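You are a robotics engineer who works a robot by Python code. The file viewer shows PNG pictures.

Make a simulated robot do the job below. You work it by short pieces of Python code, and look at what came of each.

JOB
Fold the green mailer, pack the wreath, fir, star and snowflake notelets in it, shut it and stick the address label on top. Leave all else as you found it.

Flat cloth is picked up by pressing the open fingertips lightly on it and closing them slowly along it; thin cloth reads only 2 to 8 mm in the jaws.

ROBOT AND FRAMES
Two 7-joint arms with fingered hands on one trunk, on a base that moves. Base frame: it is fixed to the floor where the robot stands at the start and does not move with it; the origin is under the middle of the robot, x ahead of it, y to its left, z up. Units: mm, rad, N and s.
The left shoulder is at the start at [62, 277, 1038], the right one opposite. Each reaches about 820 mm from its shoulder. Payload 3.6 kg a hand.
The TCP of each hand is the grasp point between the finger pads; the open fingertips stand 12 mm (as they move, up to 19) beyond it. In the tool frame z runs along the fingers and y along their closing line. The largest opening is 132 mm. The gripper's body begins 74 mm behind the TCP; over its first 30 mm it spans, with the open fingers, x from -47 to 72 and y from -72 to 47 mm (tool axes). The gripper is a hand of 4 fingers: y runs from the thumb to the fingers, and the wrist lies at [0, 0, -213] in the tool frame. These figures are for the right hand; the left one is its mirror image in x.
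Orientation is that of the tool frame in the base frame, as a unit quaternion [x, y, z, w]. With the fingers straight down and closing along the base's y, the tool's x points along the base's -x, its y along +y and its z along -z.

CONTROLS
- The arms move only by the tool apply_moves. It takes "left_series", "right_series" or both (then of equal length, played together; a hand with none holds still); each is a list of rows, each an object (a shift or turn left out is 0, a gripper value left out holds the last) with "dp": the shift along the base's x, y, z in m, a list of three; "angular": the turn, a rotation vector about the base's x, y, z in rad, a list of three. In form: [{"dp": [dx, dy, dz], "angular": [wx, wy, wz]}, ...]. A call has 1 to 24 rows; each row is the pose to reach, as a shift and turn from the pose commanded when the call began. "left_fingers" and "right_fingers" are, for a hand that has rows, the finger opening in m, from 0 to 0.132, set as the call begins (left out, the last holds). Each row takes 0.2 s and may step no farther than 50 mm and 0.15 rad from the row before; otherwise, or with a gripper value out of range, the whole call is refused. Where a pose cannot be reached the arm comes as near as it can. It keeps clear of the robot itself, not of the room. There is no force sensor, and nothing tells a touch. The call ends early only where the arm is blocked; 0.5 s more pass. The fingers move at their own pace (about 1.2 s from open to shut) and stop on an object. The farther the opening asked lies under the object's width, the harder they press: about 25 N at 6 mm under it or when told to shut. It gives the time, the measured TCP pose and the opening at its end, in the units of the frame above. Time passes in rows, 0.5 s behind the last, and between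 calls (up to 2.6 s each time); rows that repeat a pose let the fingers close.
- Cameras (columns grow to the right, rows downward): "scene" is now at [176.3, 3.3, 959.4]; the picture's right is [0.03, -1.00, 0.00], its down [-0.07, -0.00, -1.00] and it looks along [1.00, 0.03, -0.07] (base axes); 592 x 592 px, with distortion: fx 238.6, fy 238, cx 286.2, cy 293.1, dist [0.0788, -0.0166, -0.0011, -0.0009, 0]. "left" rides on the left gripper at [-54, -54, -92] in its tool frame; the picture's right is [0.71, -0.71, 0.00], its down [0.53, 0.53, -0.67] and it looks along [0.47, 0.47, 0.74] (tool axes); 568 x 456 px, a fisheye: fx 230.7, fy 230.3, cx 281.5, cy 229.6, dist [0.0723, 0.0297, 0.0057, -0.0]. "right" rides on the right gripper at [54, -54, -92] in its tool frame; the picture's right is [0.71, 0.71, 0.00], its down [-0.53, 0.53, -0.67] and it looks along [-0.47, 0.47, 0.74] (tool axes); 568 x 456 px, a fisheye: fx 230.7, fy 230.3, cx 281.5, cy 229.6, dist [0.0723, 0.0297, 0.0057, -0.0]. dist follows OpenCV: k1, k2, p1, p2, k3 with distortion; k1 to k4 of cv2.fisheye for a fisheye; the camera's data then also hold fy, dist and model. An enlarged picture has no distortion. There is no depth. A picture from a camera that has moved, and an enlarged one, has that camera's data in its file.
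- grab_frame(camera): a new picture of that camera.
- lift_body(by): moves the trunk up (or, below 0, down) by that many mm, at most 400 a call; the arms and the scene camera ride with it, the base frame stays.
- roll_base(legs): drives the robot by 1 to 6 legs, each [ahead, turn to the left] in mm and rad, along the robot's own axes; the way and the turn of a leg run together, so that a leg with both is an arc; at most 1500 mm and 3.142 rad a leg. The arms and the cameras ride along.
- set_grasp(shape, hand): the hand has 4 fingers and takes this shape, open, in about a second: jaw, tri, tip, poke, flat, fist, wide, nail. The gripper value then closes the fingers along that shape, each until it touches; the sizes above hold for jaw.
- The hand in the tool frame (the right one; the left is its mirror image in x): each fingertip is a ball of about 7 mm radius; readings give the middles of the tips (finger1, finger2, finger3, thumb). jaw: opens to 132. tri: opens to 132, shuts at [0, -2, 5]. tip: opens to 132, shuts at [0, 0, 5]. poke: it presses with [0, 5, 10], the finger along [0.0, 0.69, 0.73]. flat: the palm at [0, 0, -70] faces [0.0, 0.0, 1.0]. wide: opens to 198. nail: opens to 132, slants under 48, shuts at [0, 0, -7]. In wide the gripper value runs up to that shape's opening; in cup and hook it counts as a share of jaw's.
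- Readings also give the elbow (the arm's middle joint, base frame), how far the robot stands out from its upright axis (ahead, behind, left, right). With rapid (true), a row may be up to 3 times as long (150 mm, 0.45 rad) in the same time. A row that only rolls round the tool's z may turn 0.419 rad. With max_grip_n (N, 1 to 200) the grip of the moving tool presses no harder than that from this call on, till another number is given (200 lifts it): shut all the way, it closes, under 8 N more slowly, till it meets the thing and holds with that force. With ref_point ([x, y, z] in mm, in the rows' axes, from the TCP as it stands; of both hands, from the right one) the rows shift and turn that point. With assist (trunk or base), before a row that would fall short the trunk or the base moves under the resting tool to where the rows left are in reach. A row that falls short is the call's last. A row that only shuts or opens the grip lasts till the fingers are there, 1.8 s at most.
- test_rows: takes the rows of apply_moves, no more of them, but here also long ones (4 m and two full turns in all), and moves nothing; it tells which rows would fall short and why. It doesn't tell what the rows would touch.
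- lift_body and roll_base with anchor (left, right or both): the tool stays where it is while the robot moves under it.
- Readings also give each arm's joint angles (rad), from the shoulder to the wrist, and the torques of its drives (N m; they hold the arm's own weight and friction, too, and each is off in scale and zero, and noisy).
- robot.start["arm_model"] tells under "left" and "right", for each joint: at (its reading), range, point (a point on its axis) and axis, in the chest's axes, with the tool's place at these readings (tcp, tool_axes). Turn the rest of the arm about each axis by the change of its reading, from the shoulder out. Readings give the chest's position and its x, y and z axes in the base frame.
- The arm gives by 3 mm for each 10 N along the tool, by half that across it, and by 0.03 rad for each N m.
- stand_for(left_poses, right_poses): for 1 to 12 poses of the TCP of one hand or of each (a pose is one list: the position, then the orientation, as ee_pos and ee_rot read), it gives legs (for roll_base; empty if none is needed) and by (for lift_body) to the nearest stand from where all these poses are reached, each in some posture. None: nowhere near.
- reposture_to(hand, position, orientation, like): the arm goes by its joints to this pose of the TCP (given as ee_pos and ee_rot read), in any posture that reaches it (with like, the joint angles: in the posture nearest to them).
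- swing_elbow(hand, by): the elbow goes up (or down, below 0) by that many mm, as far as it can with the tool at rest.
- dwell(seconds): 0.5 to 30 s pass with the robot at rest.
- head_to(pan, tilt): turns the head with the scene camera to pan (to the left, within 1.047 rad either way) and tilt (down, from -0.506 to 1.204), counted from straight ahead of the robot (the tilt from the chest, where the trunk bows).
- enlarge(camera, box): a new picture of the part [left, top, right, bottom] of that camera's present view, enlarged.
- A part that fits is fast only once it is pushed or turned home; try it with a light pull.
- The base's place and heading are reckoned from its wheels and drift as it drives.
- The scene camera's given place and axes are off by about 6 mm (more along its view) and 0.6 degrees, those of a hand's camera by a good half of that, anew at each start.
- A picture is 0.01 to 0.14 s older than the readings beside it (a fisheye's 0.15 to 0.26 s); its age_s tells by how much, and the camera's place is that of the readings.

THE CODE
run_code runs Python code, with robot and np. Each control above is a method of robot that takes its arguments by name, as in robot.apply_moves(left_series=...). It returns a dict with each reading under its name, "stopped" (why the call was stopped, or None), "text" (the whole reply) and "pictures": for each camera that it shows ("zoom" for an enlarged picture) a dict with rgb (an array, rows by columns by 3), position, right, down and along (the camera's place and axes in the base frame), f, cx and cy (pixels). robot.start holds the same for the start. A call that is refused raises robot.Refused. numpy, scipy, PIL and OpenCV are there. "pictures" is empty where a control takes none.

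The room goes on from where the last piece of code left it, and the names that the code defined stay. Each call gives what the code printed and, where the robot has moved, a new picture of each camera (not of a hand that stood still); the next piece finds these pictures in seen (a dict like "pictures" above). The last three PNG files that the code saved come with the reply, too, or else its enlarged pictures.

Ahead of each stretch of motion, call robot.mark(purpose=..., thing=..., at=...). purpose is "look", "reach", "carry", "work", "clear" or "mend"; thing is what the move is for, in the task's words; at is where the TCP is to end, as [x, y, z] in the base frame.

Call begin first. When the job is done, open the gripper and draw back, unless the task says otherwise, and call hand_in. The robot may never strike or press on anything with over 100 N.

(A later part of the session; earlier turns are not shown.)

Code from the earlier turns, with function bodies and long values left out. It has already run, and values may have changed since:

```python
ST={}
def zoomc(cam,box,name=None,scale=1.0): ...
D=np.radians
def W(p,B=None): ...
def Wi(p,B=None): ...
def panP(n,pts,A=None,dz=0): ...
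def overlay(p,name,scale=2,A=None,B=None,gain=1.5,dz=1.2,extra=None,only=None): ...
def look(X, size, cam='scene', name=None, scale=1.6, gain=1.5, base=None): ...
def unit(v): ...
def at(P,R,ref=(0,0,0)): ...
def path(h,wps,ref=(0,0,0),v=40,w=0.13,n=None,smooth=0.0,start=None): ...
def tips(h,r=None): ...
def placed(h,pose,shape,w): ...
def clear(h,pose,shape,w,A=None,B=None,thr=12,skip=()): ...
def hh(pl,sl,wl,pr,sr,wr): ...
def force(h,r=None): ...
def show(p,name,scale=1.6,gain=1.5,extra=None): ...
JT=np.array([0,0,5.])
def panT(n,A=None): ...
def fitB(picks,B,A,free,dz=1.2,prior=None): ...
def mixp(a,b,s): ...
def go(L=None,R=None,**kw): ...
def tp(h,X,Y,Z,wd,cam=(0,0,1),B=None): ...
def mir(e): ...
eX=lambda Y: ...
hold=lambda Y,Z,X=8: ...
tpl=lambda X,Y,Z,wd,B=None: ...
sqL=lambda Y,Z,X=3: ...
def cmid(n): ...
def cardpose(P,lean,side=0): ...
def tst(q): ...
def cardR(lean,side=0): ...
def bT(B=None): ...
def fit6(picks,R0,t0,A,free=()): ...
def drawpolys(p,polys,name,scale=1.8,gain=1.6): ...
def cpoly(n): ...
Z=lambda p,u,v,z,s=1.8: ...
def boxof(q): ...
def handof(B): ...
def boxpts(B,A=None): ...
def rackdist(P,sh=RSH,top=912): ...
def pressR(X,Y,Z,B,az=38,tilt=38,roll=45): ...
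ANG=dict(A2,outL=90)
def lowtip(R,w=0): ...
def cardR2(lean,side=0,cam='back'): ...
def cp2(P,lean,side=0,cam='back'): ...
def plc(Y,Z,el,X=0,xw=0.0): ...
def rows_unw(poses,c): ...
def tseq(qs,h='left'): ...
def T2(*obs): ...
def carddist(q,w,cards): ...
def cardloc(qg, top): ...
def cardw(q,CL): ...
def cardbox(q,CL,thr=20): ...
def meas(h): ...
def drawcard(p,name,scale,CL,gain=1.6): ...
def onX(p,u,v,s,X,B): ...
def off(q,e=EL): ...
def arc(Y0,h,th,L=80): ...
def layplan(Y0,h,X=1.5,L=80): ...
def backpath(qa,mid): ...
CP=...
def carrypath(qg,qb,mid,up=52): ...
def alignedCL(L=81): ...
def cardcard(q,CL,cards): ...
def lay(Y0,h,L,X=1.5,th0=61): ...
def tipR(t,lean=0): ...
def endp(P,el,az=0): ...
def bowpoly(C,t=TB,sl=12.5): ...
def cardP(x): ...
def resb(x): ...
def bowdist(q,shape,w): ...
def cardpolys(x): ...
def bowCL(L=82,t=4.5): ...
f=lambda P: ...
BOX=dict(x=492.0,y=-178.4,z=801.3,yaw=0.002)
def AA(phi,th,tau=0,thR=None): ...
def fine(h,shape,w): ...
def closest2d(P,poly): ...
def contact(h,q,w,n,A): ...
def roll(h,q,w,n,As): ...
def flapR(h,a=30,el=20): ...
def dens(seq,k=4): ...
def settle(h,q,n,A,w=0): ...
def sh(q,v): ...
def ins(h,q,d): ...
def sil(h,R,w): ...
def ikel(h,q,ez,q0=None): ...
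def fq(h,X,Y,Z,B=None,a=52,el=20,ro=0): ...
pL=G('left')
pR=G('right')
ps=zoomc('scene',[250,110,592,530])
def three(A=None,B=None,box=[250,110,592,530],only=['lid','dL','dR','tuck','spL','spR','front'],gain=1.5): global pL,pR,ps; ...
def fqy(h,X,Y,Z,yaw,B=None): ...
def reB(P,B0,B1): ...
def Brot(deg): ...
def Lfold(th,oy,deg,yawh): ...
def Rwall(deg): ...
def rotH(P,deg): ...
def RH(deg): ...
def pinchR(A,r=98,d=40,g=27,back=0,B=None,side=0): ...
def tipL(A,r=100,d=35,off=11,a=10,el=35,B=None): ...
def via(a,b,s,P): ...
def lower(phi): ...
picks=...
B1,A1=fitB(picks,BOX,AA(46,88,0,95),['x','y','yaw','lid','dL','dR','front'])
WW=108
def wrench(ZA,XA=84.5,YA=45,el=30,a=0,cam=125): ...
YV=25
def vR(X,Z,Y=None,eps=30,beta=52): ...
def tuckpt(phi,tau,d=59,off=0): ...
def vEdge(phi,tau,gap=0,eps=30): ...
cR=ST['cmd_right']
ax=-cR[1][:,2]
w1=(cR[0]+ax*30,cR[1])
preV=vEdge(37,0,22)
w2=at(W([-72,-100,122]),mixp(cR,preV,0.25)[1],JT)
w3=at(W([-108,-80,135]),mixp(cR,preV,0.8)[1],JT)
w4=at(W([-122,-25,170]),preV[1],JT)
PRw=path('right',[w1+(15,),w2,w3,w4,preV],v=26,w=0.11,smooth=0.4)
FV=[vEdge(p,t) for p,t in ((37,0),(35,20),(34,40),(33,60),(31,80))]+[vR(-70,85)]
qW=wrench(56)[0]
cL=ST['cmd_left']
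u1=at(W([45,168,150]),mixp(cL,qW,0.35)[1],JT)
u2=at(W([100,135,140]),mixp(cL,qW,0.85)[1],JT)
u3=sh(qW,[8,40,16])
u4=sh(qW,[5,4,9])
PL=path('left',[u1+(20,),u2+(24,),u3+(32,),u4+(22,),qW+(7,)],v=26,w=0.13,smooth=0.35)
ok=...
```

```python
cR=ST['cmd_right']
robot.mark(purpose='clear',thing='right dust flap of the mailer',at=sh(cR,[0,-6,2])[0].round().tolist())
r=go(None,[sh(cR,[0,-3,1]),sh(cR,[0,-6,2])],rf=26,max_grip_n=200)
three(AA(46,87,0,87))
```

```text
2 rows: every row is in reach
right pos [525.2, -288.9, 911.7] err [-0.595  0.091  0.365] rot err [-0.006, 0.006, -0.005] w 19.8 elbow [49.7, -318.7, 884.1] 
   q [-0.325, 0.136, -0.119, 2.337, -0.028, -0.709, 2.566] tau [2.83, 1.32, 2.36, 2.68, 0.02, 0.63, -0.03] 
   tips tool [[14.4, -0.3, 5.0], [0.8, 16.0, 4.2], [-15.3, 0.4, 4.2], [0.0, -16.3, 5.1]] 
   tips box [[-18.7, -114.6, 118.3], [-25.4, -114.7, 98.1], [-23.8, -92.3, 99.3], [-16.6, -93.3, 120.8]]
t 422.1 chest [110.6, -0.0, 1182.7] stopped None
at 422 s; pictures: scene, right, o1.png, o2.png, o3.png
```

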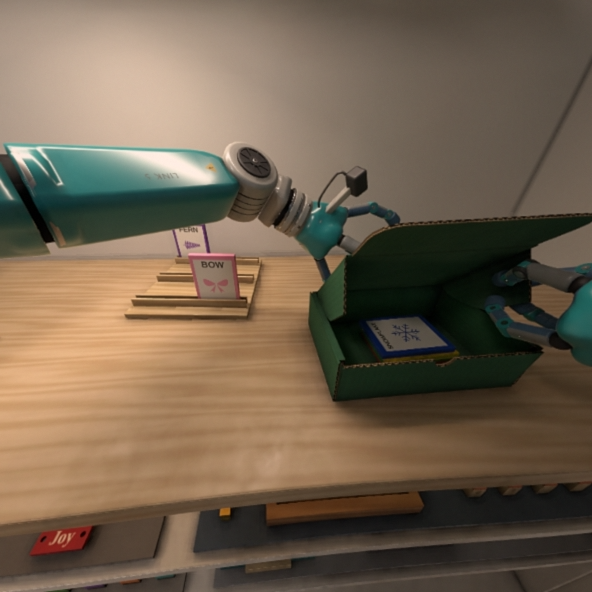

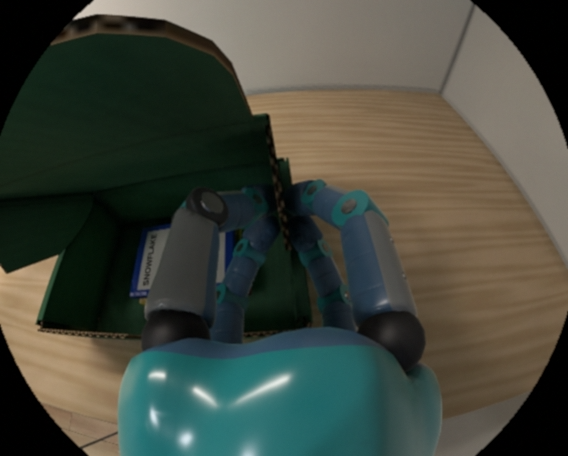

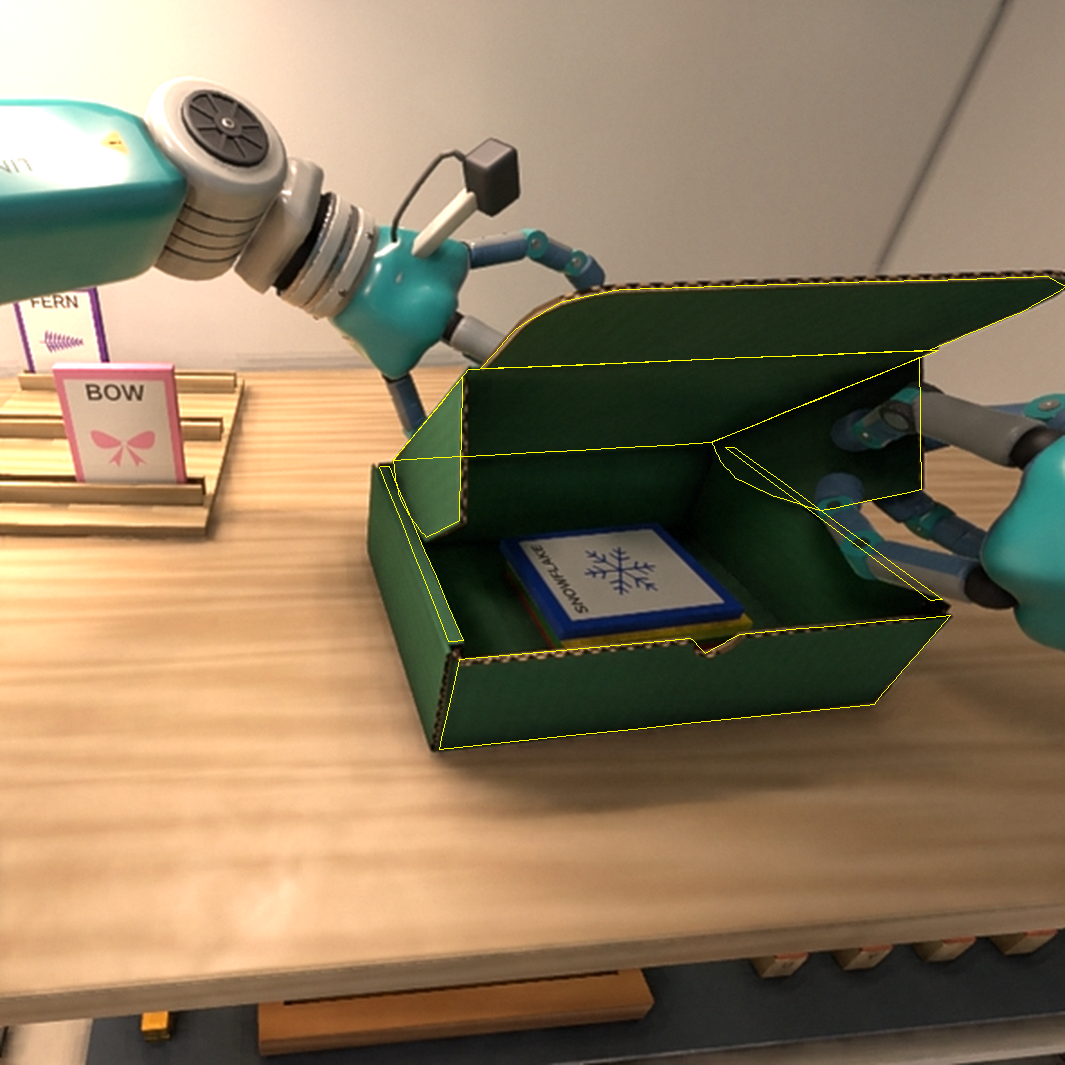

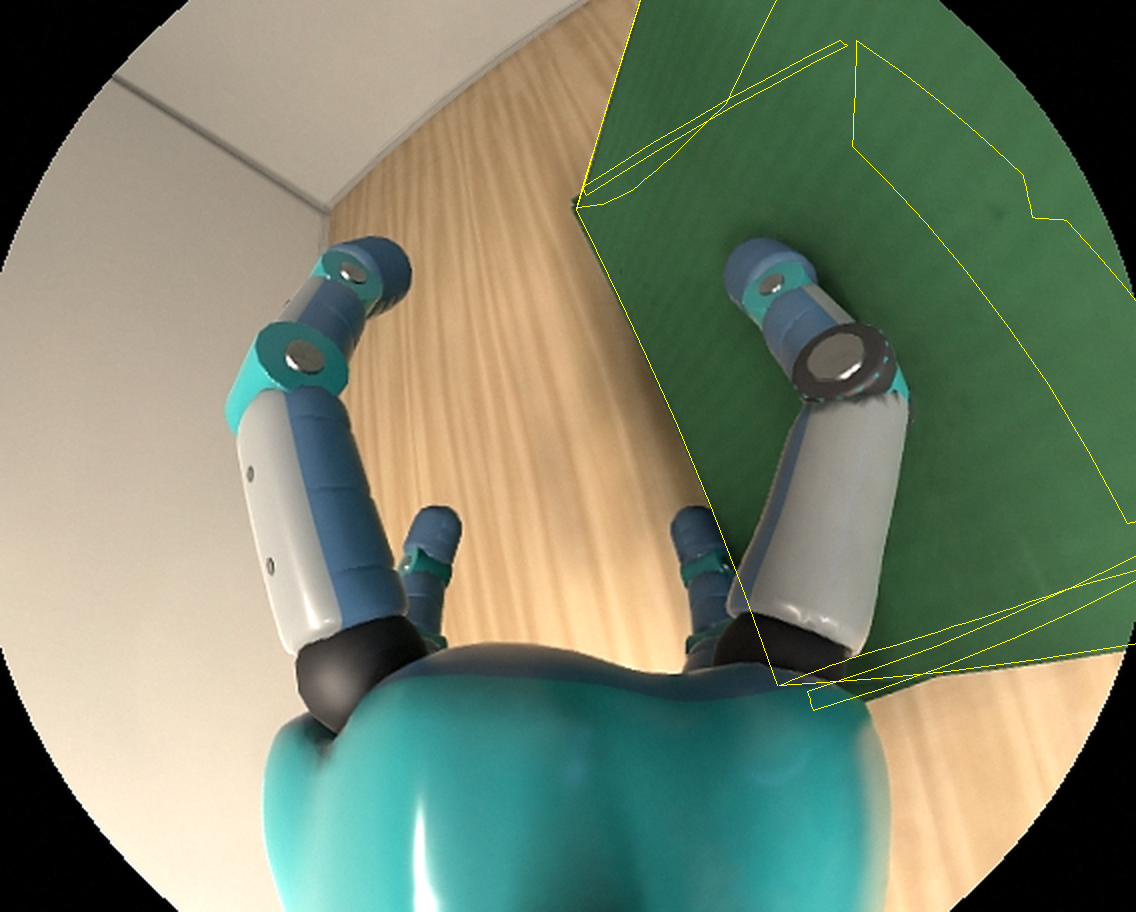

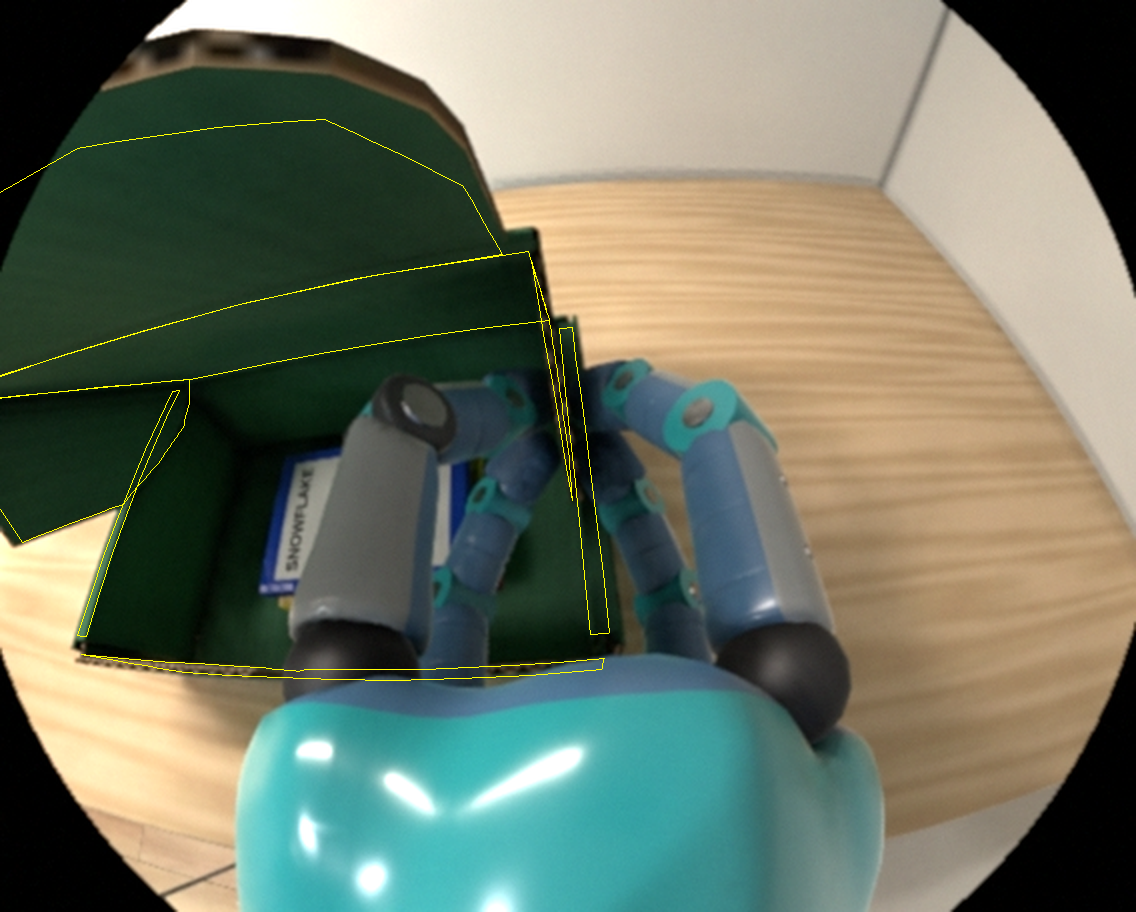

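```python
def vEdge(phi,tau,gap=0,eps=30,beta=52,tang=0):
    X,Z_=tuckpt(phi,tau); o=4.7+4.2*np.sin(D(beta))+gap; e=D(eps)
    return vR(X-o*np.cos(e)-tang*np.sin(e),Z_+o*np.sin(e)-tang*np.cos(e),eps=eps,beta=beta)
cR=ST['cmd_right']; ax=-cR[1][:,2]
w1=(cR[0]+ax*32,cR[1]); preV=vEdge(46.5,0,24,eps=42,beta=52)
w2=at(W([-72,-103,125]),mixp(cR,preV,0.25)[1],JT); w3=at(W([-98,-80,146]),mixp(cR,preV,0.8)[1],JT); w4=at(W([-102,-20,196]),preV[1],JT)
PR=path('right',[w1+(15,),w2,w3,w4,preV],v=30,w=0.12,smooth=0.4)
for i,r in enumerate(PR):
    print(Wi([r[0]+r[1]@JT])[0].round(0),round(np.linalg.norm(r[0]+r[1]@[0,0,-213]-[151,-276,1210])),clear('right',r,'jaw',26,AA(46.5,87),thr=14))
KV=[(46.5,0,42,52),(43,20,36,50),(39,40,29,46),(36,56,24,42),(34,70,22,37),(31.5,85,28,31)]
FV=[vEdge(p,t,0,e,b) for p,t,e,b in KV]+[vR(-70,85,eps=36,beta=26)]
for r,(p,t) in zip(FV,[k[:2] for k in KV]+[(29,100)]): print(p,t,Wi([r[0]+r[1]@JT])[0].round(0),round(np.linalg.norm(r[0]+r[1]@[0,0,-213]-[151,-276,1210])),clear('right',r,'jaw',0,AA(p,88,t),thr=12))
t=robot.test_rows(right_series=rows_unw(PR+FV,cR))['text'].split('\n')[0]; print(t)
if t.startswith('every') and all(min([99]+list(clear('right',r,'jaw',26,AA(46.5,87),thr=14).values()))>5 for r in PR[3:]):
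    robot.mark(purpose='reach',thing='tuck flap of the mailer',at=preV[0].round().tolist())
    r=go(None,PR)
    three(AA(46.5,87))
```

```text
[ -34. -103.  113.] 284 {'dR:f1': 5.3, 'dR:f2': 3.2, 'dR:f3': 9.5, 'dR:th': 5.6}
[ -48. -103.  117.] 273 {'dR:f1': 9.6, 'dR:f2': 7.6, 'dR:f3': 12.5, 'dR:th': 10.5}
[ -58. -103.  120.] 262 {}
[ -68. -103.  123.] 256 {}
[ -75. -100.  127.] 254 {}
[-80. -96. 132.] 256 {}
[-85. -91. 136.] 262 {}
[-91. -86. 140.] 270 {}
[-96. -81. 145.] 280 {}
[-99. -66. 158.] 279 {}
[-100.  -44.  176.] 271 {}
[-101.  -21.  195.] 266 {'tuck:f1': 9.0}
[-93.  -0. 213.] 255 {'tuck:f1': 8.2}
[-84.  21. 230.] 247 {}
46.5 0 [-66.  21. 214.] 269 {'tuck:f1': -2.1, 'tuck:f2': -2.1, 'tuck:f3': 4.4, 'tuck:th': 4.4}
43 20 [-86.  21. 188.] 255 {'tuck:f1': -2.1, 'tuck:f2': -2.1, 'tuck:f3': 4.2, 'tuck:th': 4.2}
39 40 [-98.  21. 155.] 256 {'tuck:f1': -2.0, 'tuck:f2': -2.0, 'tuck:f3': 3.8, 'tuck:th': 3.8}
36 56 [-99.  21. 130.] 268 {'tuck:f1': -2.0, 'tuck:f2': -2.0, 'tuck:f3': 3.4, 'tuck:th': 3.4}
34 70 [-94.  21. 111.] 277 {'tuck:f1': -2.3, 'tuck:f2': -2.0, 'tuck:f3': 2.8, 'tuck:th': 2.8}
31.5 85 [-84.  21.  94.] 273 {'tuck:f1': -3.5, 'tuck:f2': -1.9, 'tuck:f3': 2.1, 'tuck:th': 1.5}
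29 100 [-70.  21.  85.] 269 {'front:f2': 6.9, 'front:f3': 10.2, 'tuck:f1': -4.4, 'tuck:f2': -1.5, 'tuck:f3': 2.7, 'tuck:th': -0.2}
every row is in reach
14 rows: every row is in reach
right pos [454.7, -173.1, 1032.0] err [-1.37  -0.244 -1.41 ] rot err [-0.006, 0.003, -0.001] w 25.8 elbow [186.5, -552.0, 1032.9] 
   q [0.122, 1.073, -0.168, 2.478, 1.421, -0.796, 2.756] tau [6.14, 8.49, 5.95, 0.18, 0.17, 0.69, -0.12] 
   tips tool [[19.3, -0.1, 4.2], [-0.2, 20.5, 5.0], [-20.2, 0.5, 5.3], [0.1, -19.8, 5.7]] 
   tips box [[-68.8, 11.9, 232.0], [-87.0, 11.9, 210.2], [-103.4, 29.6, 225.0], [-83.9, 30.1, 246.1]]
t 425.5 chest [110.9, -0.1, 1182.3] stopped None
at 426 s; pictures: scene, right, o1.png, o2.png, o3.png
```

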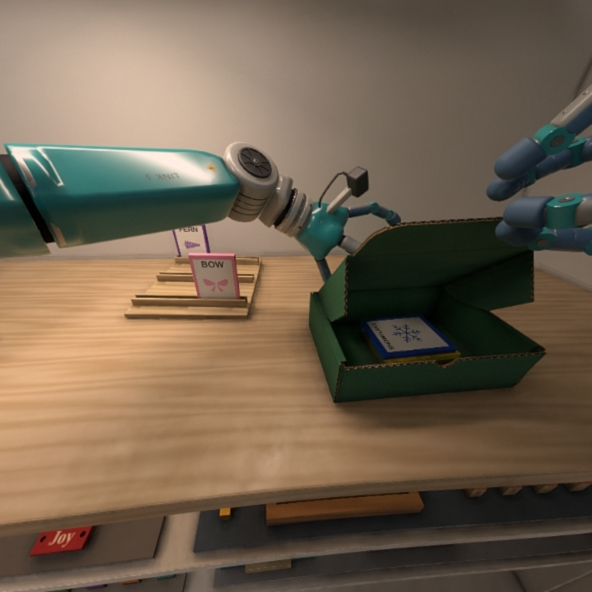

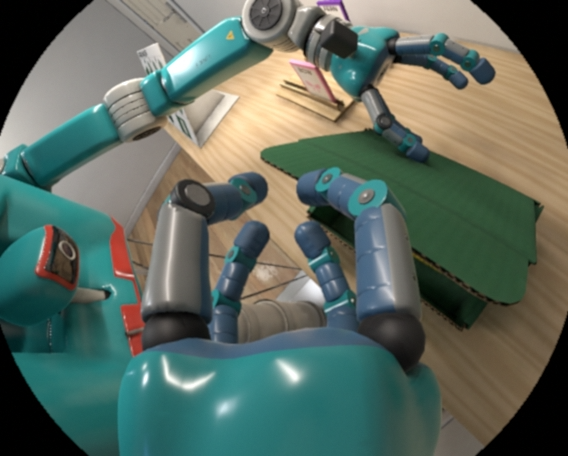

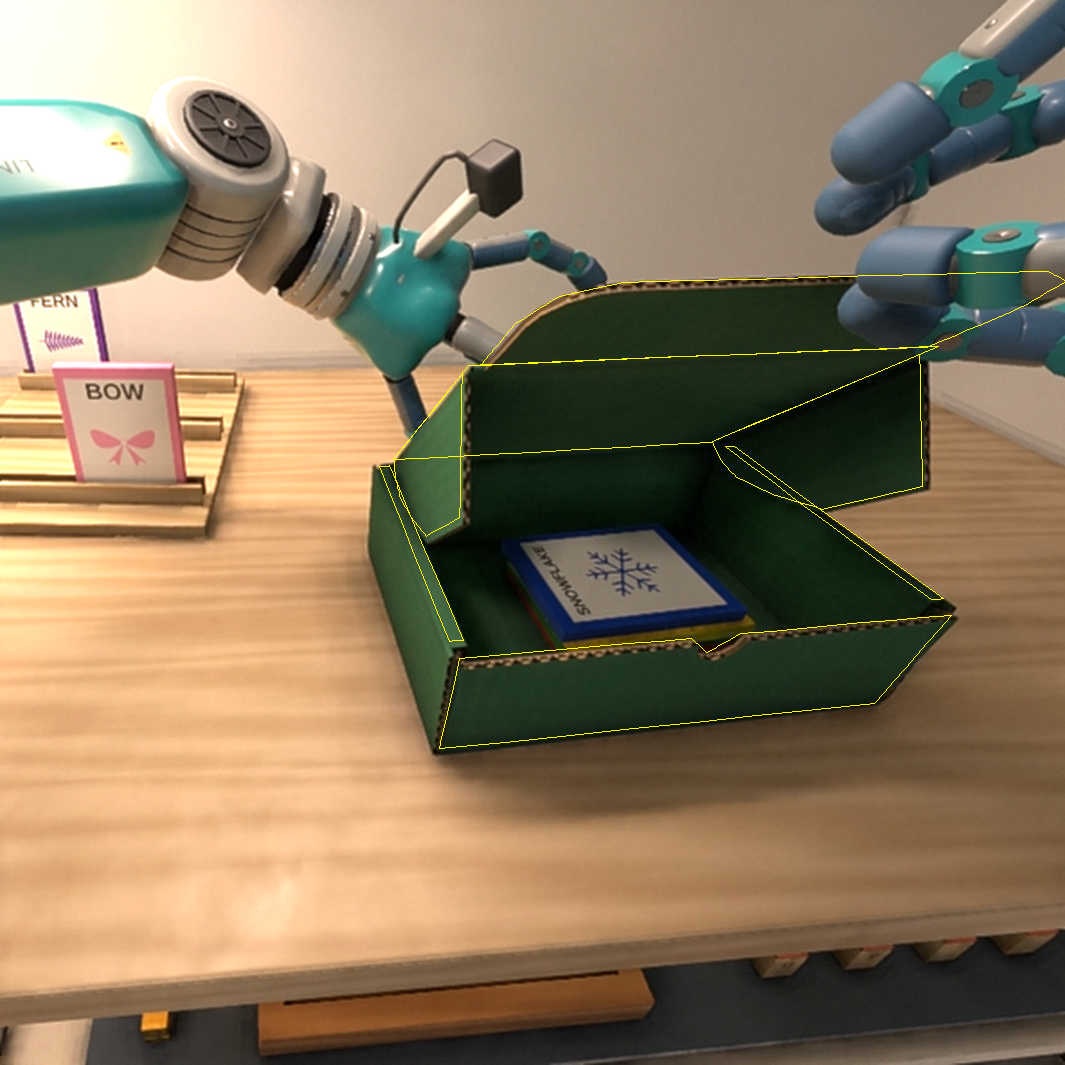

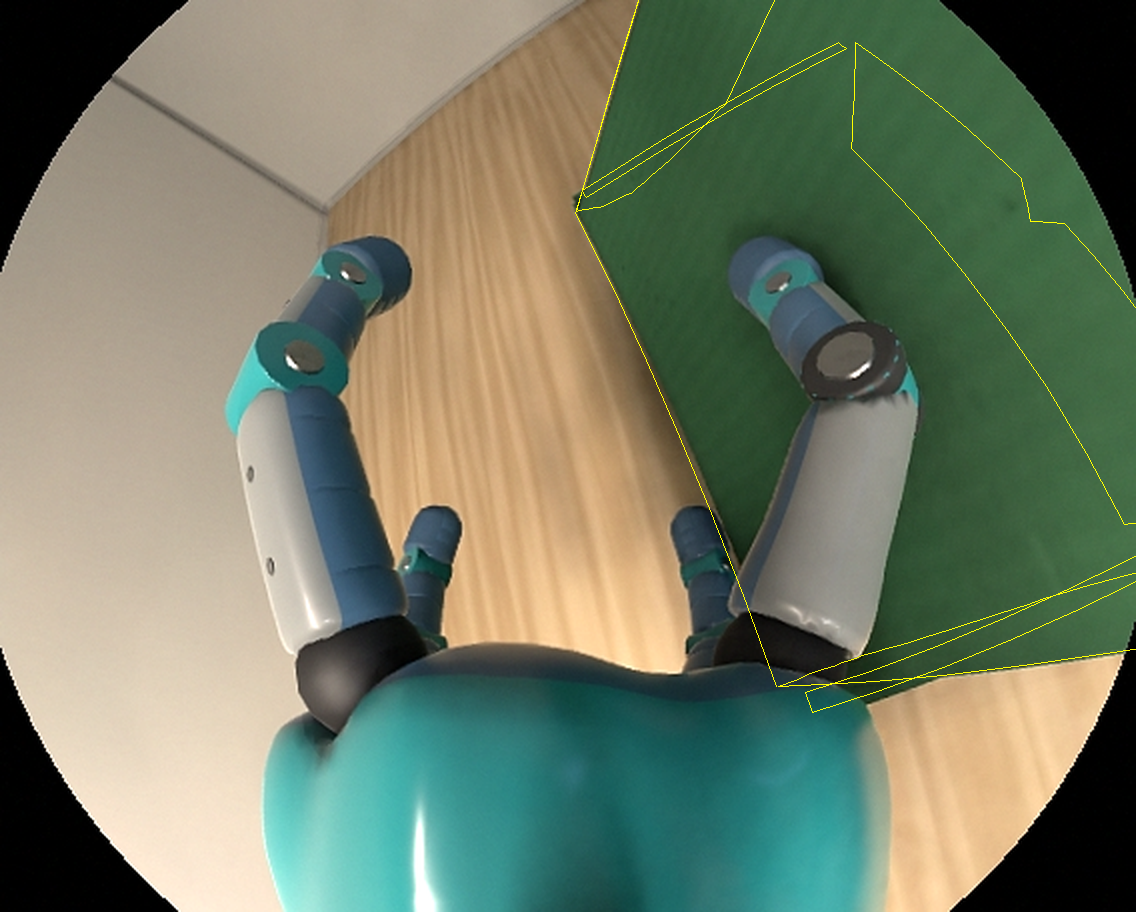

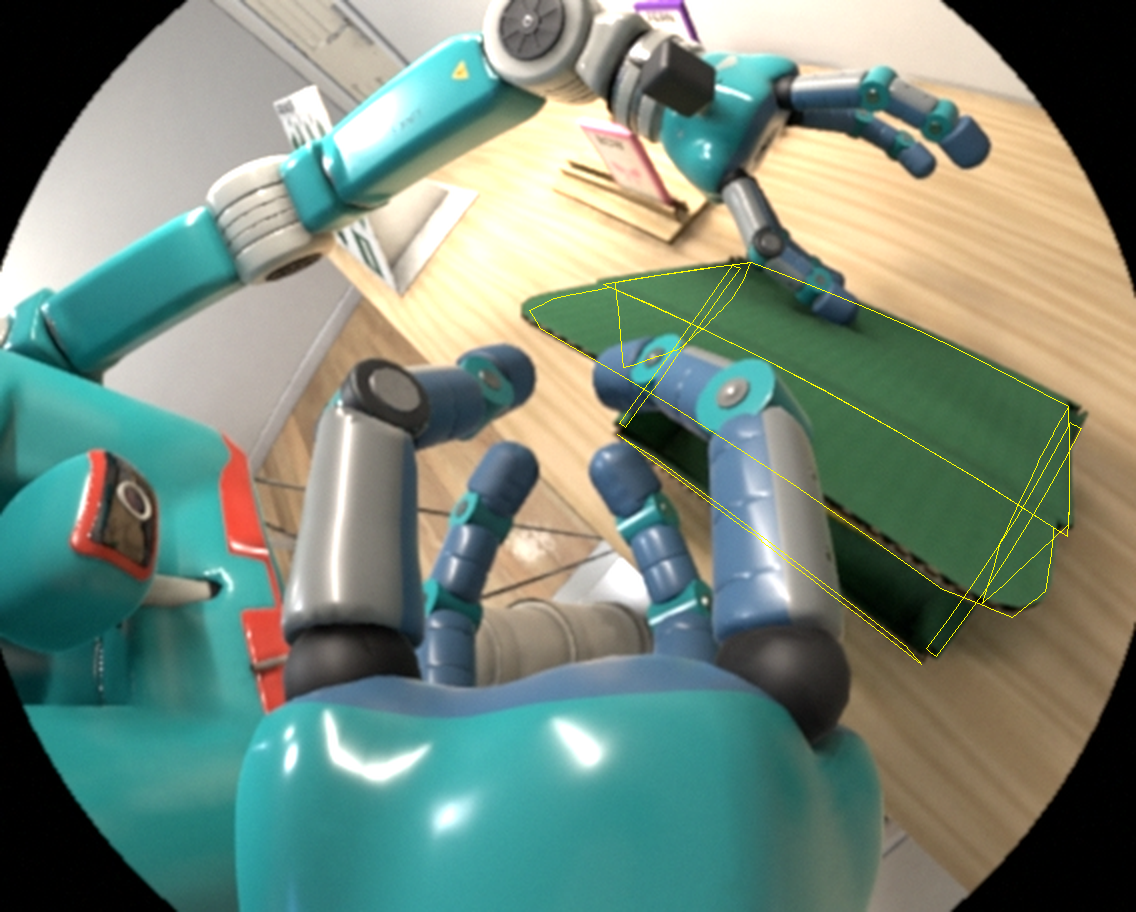

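```python
zs=look(W([-62,25,210]),110,'scene','zs',1.6,1.8); zr=zoomc('right',[250,130,510,330]); show(zr,'zr',1.6,1.8)
overlay(dict(zs,rgb=zs['rgb'].astype(float)),'zs',1.6,A=AA(46.5,87),gain=1.8,only=['tuck'],dz=0,extra=tips('right'))
overlay(dict(zr,rgb=zr['rgb'].astype(float)),'zr',1.6,A=AA(46.5,87),gain=1.8,only=['tuck'],dz=0,extra=tips('right'))
```

```text
at 426 s; pictures: zs.png, zr.png
```

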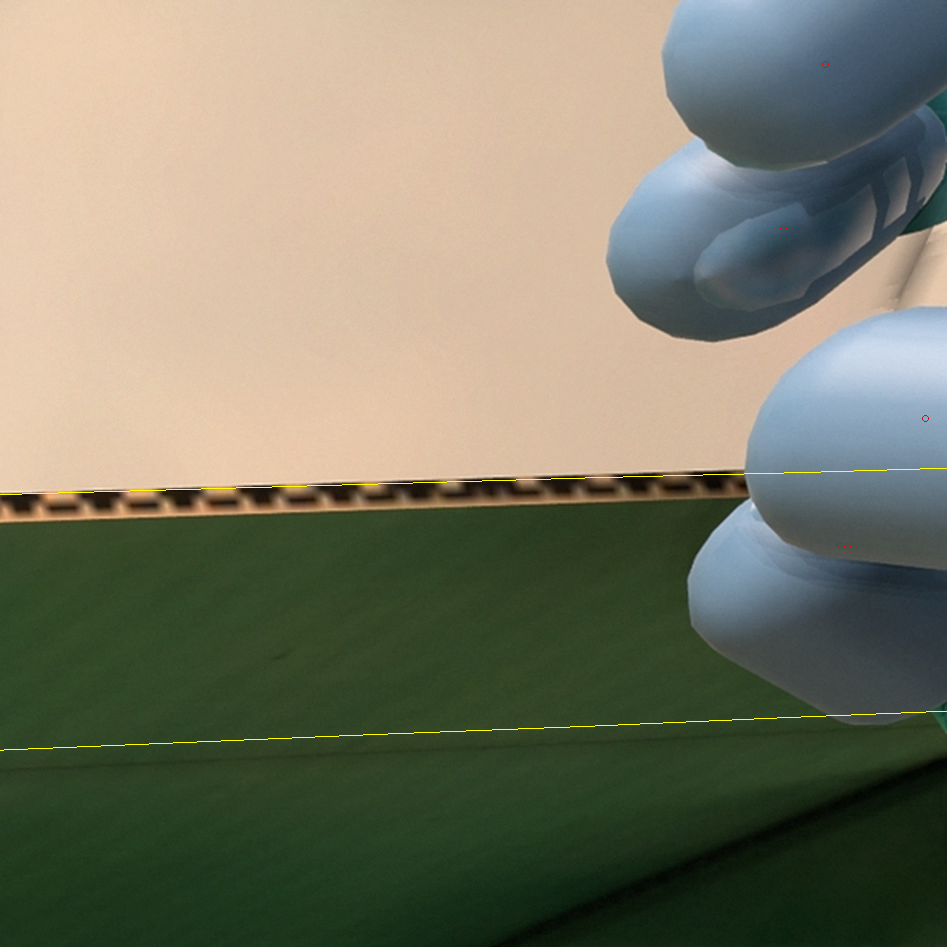

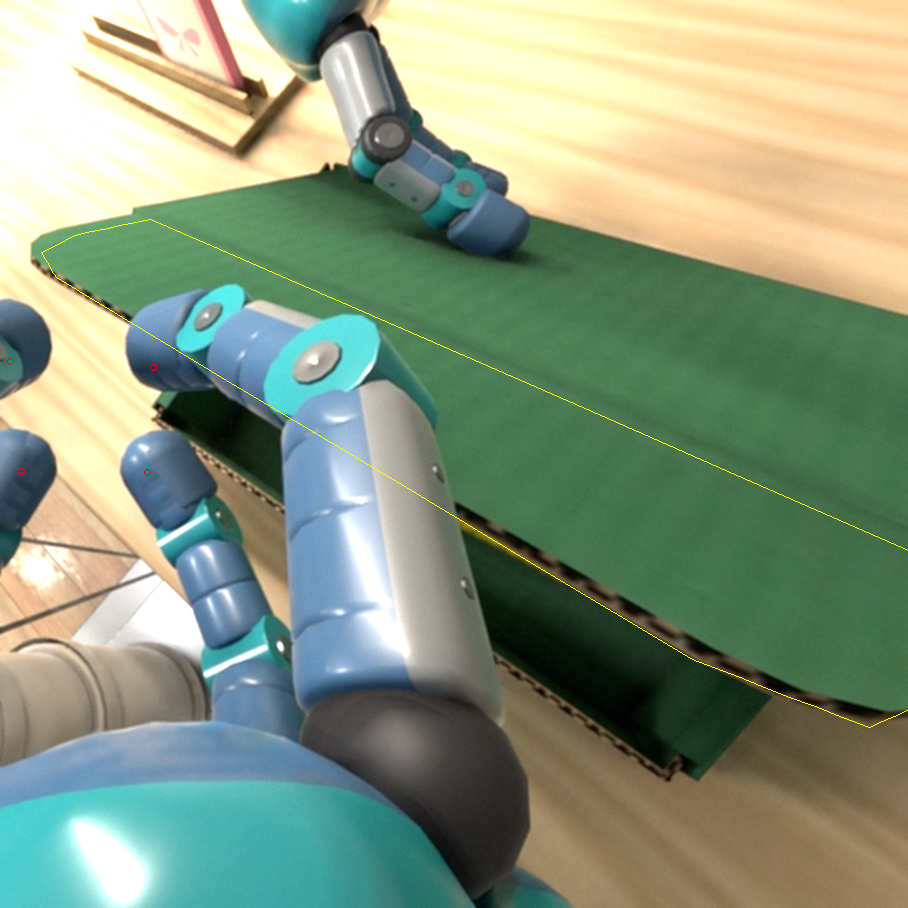

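```python
BOX['x']-=2.0
PR=[vEdge(46.5,0,g,42,52,tang=-1.8) for g in (20,14,8,3,-1,-3)]
PL=[ST['cmd_left']]*4+[wrench(55,XA=84,cam=123.5)[0],wrench(54,XA=83.5,cam=121)[0]]
print([clear('left',l,'jaw',WW,AA(46.5,87),thr=8) for l in PL[3:]])
robot.mark(purpose='reach',thing='tuck flap of the mailer',at=PR[-1][0].round().tolist())
r=go(PL,PR,rf=0,max_grip_n=200)
print(force('left').round(1),force('right').round(1))
zs=look(W([-62,25,205]),110,'scene','zs',1.6,1.8); zr=zoomc('right',[200,120,400,280])
overlay(dict(zs,rgb=zs['rgb'].astype(float)),'zs',1.6,A=AA(46.5,87),gain=1.8,only=['tuck'],dz=0,extra=tips('right'))
overlay(dict(zr,rgb=zr['rgb'].astype(float)),'zr',1.6,A=AA(46.5,87),gain=1.8,only=['tuck'],dz=0,extra=tips('right'))
```

```text
[{'back:f3': 1.5, 'lid:f3': 1.5, 'lid:th': -1.5}, {'back:f3': -1.0, 'lid:f3': -1.0, 'lid:th': -1.9}, {'back:f3': -1.6, 'lid:f3': -1.6, 'lid:th': 0.5}]
6 rows: every row is in reach
left pos [637.6, -157.4, 909.9] err [-0.257 -0.584  1.682] rot err [-0.001, -0.001, -0.0] w 108.1 elbow [416.1, 226.3, 1041.2] 
   q [1.086, 0.065, -0.86, 0.866, -1.454, 0.806, -2.356] tau [14.83, 0.24, 0.87, 3.29, 0.25, 0.09, 0.1] 
   tips tool [[-60.1, 0.0, 5.5], [0.1, 61.1, 5.0], [59.8, -0.4, 5.1], [-0.6, -61.4, 4.6]] 
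   tips box [[112.2, -14.2, 156.4], [157.0, 22.7, 93.3], [82.9, 44.1, 55.8], [38.3, 8.0, 119.6]]
right pos [473.0, -171.9, 1018.8] err [-2.287 -0.53   2.118] rot err [-0.0, -0.004, 0.001] w 0.0 elbow [193.4, -544.0, 1027.4] 
   q [0.157, 1.037, -0.222, 2.4, 1.426, -0.785, 2.684] tau [4.99, 8.76, 4.6, -1.99, -1.26, -0.15, 0.01] 
   tips tool [[7.3, -0.6, 6.0], [0.0, 5.8, 6.0], [-7.0, 0.5, 5.1], [0.1, -2.0, 3.4]] 
   tips box [[-58.2, 18.5, 216.7], [-65.1, 18.9, 209.8], [-71.4, 23.5, 213.9], [-65.7, 20.2, 217.9]]
t 427.2 chest [108.7, -0.7, 1182.3] stopped None
[0.4 4.9 3.5] [-9.4 -0.7  5.5]
at 427 s; pictures: scene, right, left, zs.png, zr.png
```

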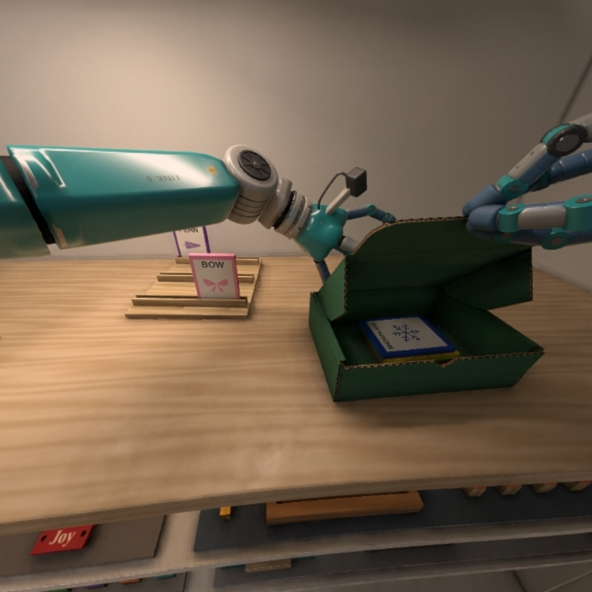

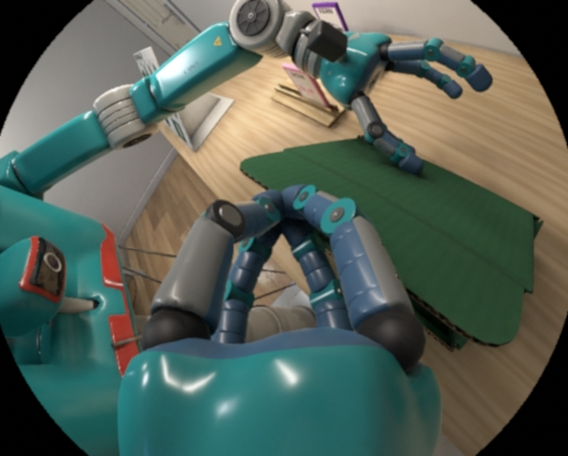

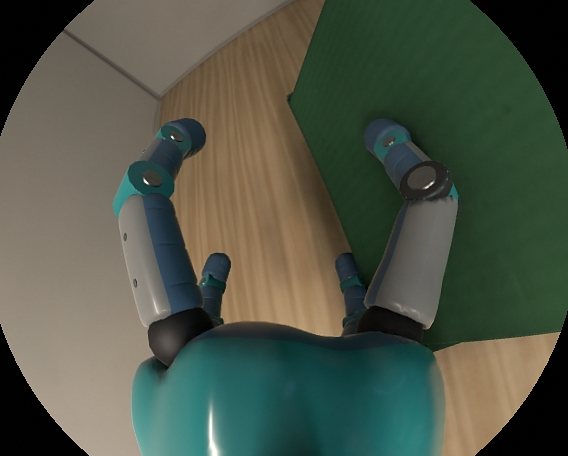

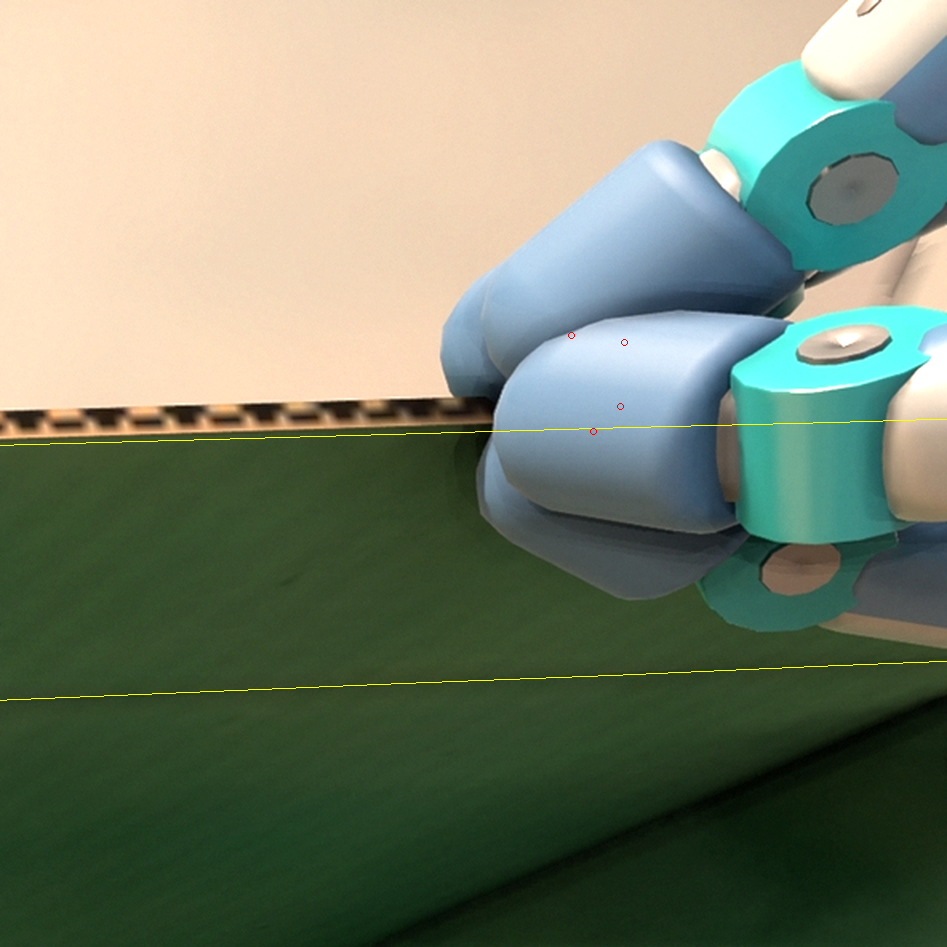

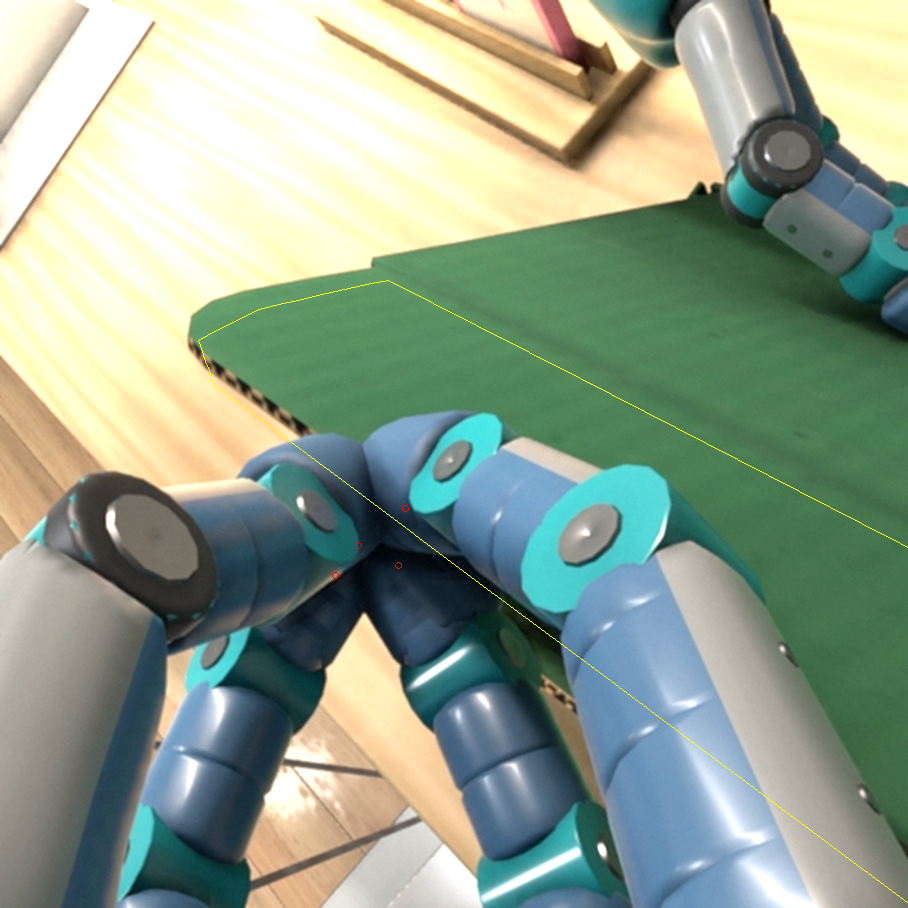

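```python
KV=[(45.8,4,-5,41.5,52),(45,11,-7,39.5,51),(44,20,-7,37,50),(42.6,30,-6,33,48),(41,41,-5,30,46)]
PR=[vEdge(p,t,g,e,b,tang=-1) for p,t,g,e,b in KV]
def wrenchB(phi,gap=0,XA=83.5,cam=121):
    # height of the hand at which the thumb is gap over the lid (model radius less 2.5 mm)
    lo,hi=5,70
    for _ in range(14):
        m=(lo+hi)/2; q=wrench(m,XA=XA,cam=cam)[0]; S=fine('left','jaw',WW); S=S[S[:,4]==3]; P=Wi(S[:,:3]@q[1].T+q[0]); R_,t_=panT('lid',AA(phi,87)); d=(-((P-t_)@R_)[:,2]-S[:,3]-1.3).min()+2.5
        if d>gap: hi=m
        else: lo=m
    return q,m
print([round(wrenchB(p,0)[1],1) for p in (46.5,41,35,29,24,15,0)])
PL=[wrench(min(54,wrenchB(p,3.5)[1]),XA=83.5,cam=121)[0] for p,*_ in KV]
robot.mark(purpose='work',thing='tuck flap of the mailer',at=PR[-1][0].round().tolist())
r=go(PL,PR)
print(force('left').round(1),force('right').round(1))
three(AA(41,87,41))
```

```text
[49.2, 41.7, 35.0, 29.2, 25.0, 18.2, 8.3]
5 rows: every row is in reach
left pos [642.2, -154.9, 905.4] err [4.343 1.916 4.831] rot err [0.008, -0.02, -0.012] w 106.8 elbow [415.8, 219.7, 1043.9] 
   q [1.089, 0.056, -0.855, 0.833, -1.449, 0.812, -2.402] tau [11.46, -5.58, -1.36, 4.26, 1.28, 1.93, 0.66] 
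   tips tool [[-60.1, 0.0, 5.5], [0.1, 61.1, 5.0], [57.9, 0.1, 5.6], [0.0, -60.0, 5.7]] 
   tips box [[115.7, -12.6, 151.9], [162.1, 24.4, 89.9], [89.9, 45.6, 52.5], [43.9, 10.2, 112.6]]
right pos [439.9, -174.3, 966.1] err [-7.788 -1.341  4.609] rot err [0.006, -0.004, 0.007] w 0.0 elbow [111.7, -530.5, 990.5] 
   q [-0.147, 0.939, -0.276, 2.484, 1.061, -0.597, 2.522] tau [3.87, 6.77, 4.88, -2.93, -1.5, -0.09, -0.05] 
   tips tool [[7.3, -0.6, 6.0], [-0.3, 6.9, 5.1], [-7.0, 0.5, 5.1], [0.1, -2.0, 3.4]] 
   tips box [[-91.3, 17.7, 165.9], [-97.2, 17.1, 157.0], [-103.2, 23.5, 160.1], [-98.8, 20.0, 165.4]]
t 428.7 chest [108.2, -1.0, 1182.3] stopped None
[9.9 7.2 5.4] [-19.1  -5.7   8.9]
at 429 s; pictures: scene, right, left, o1.png, o2.png, o3.png
```

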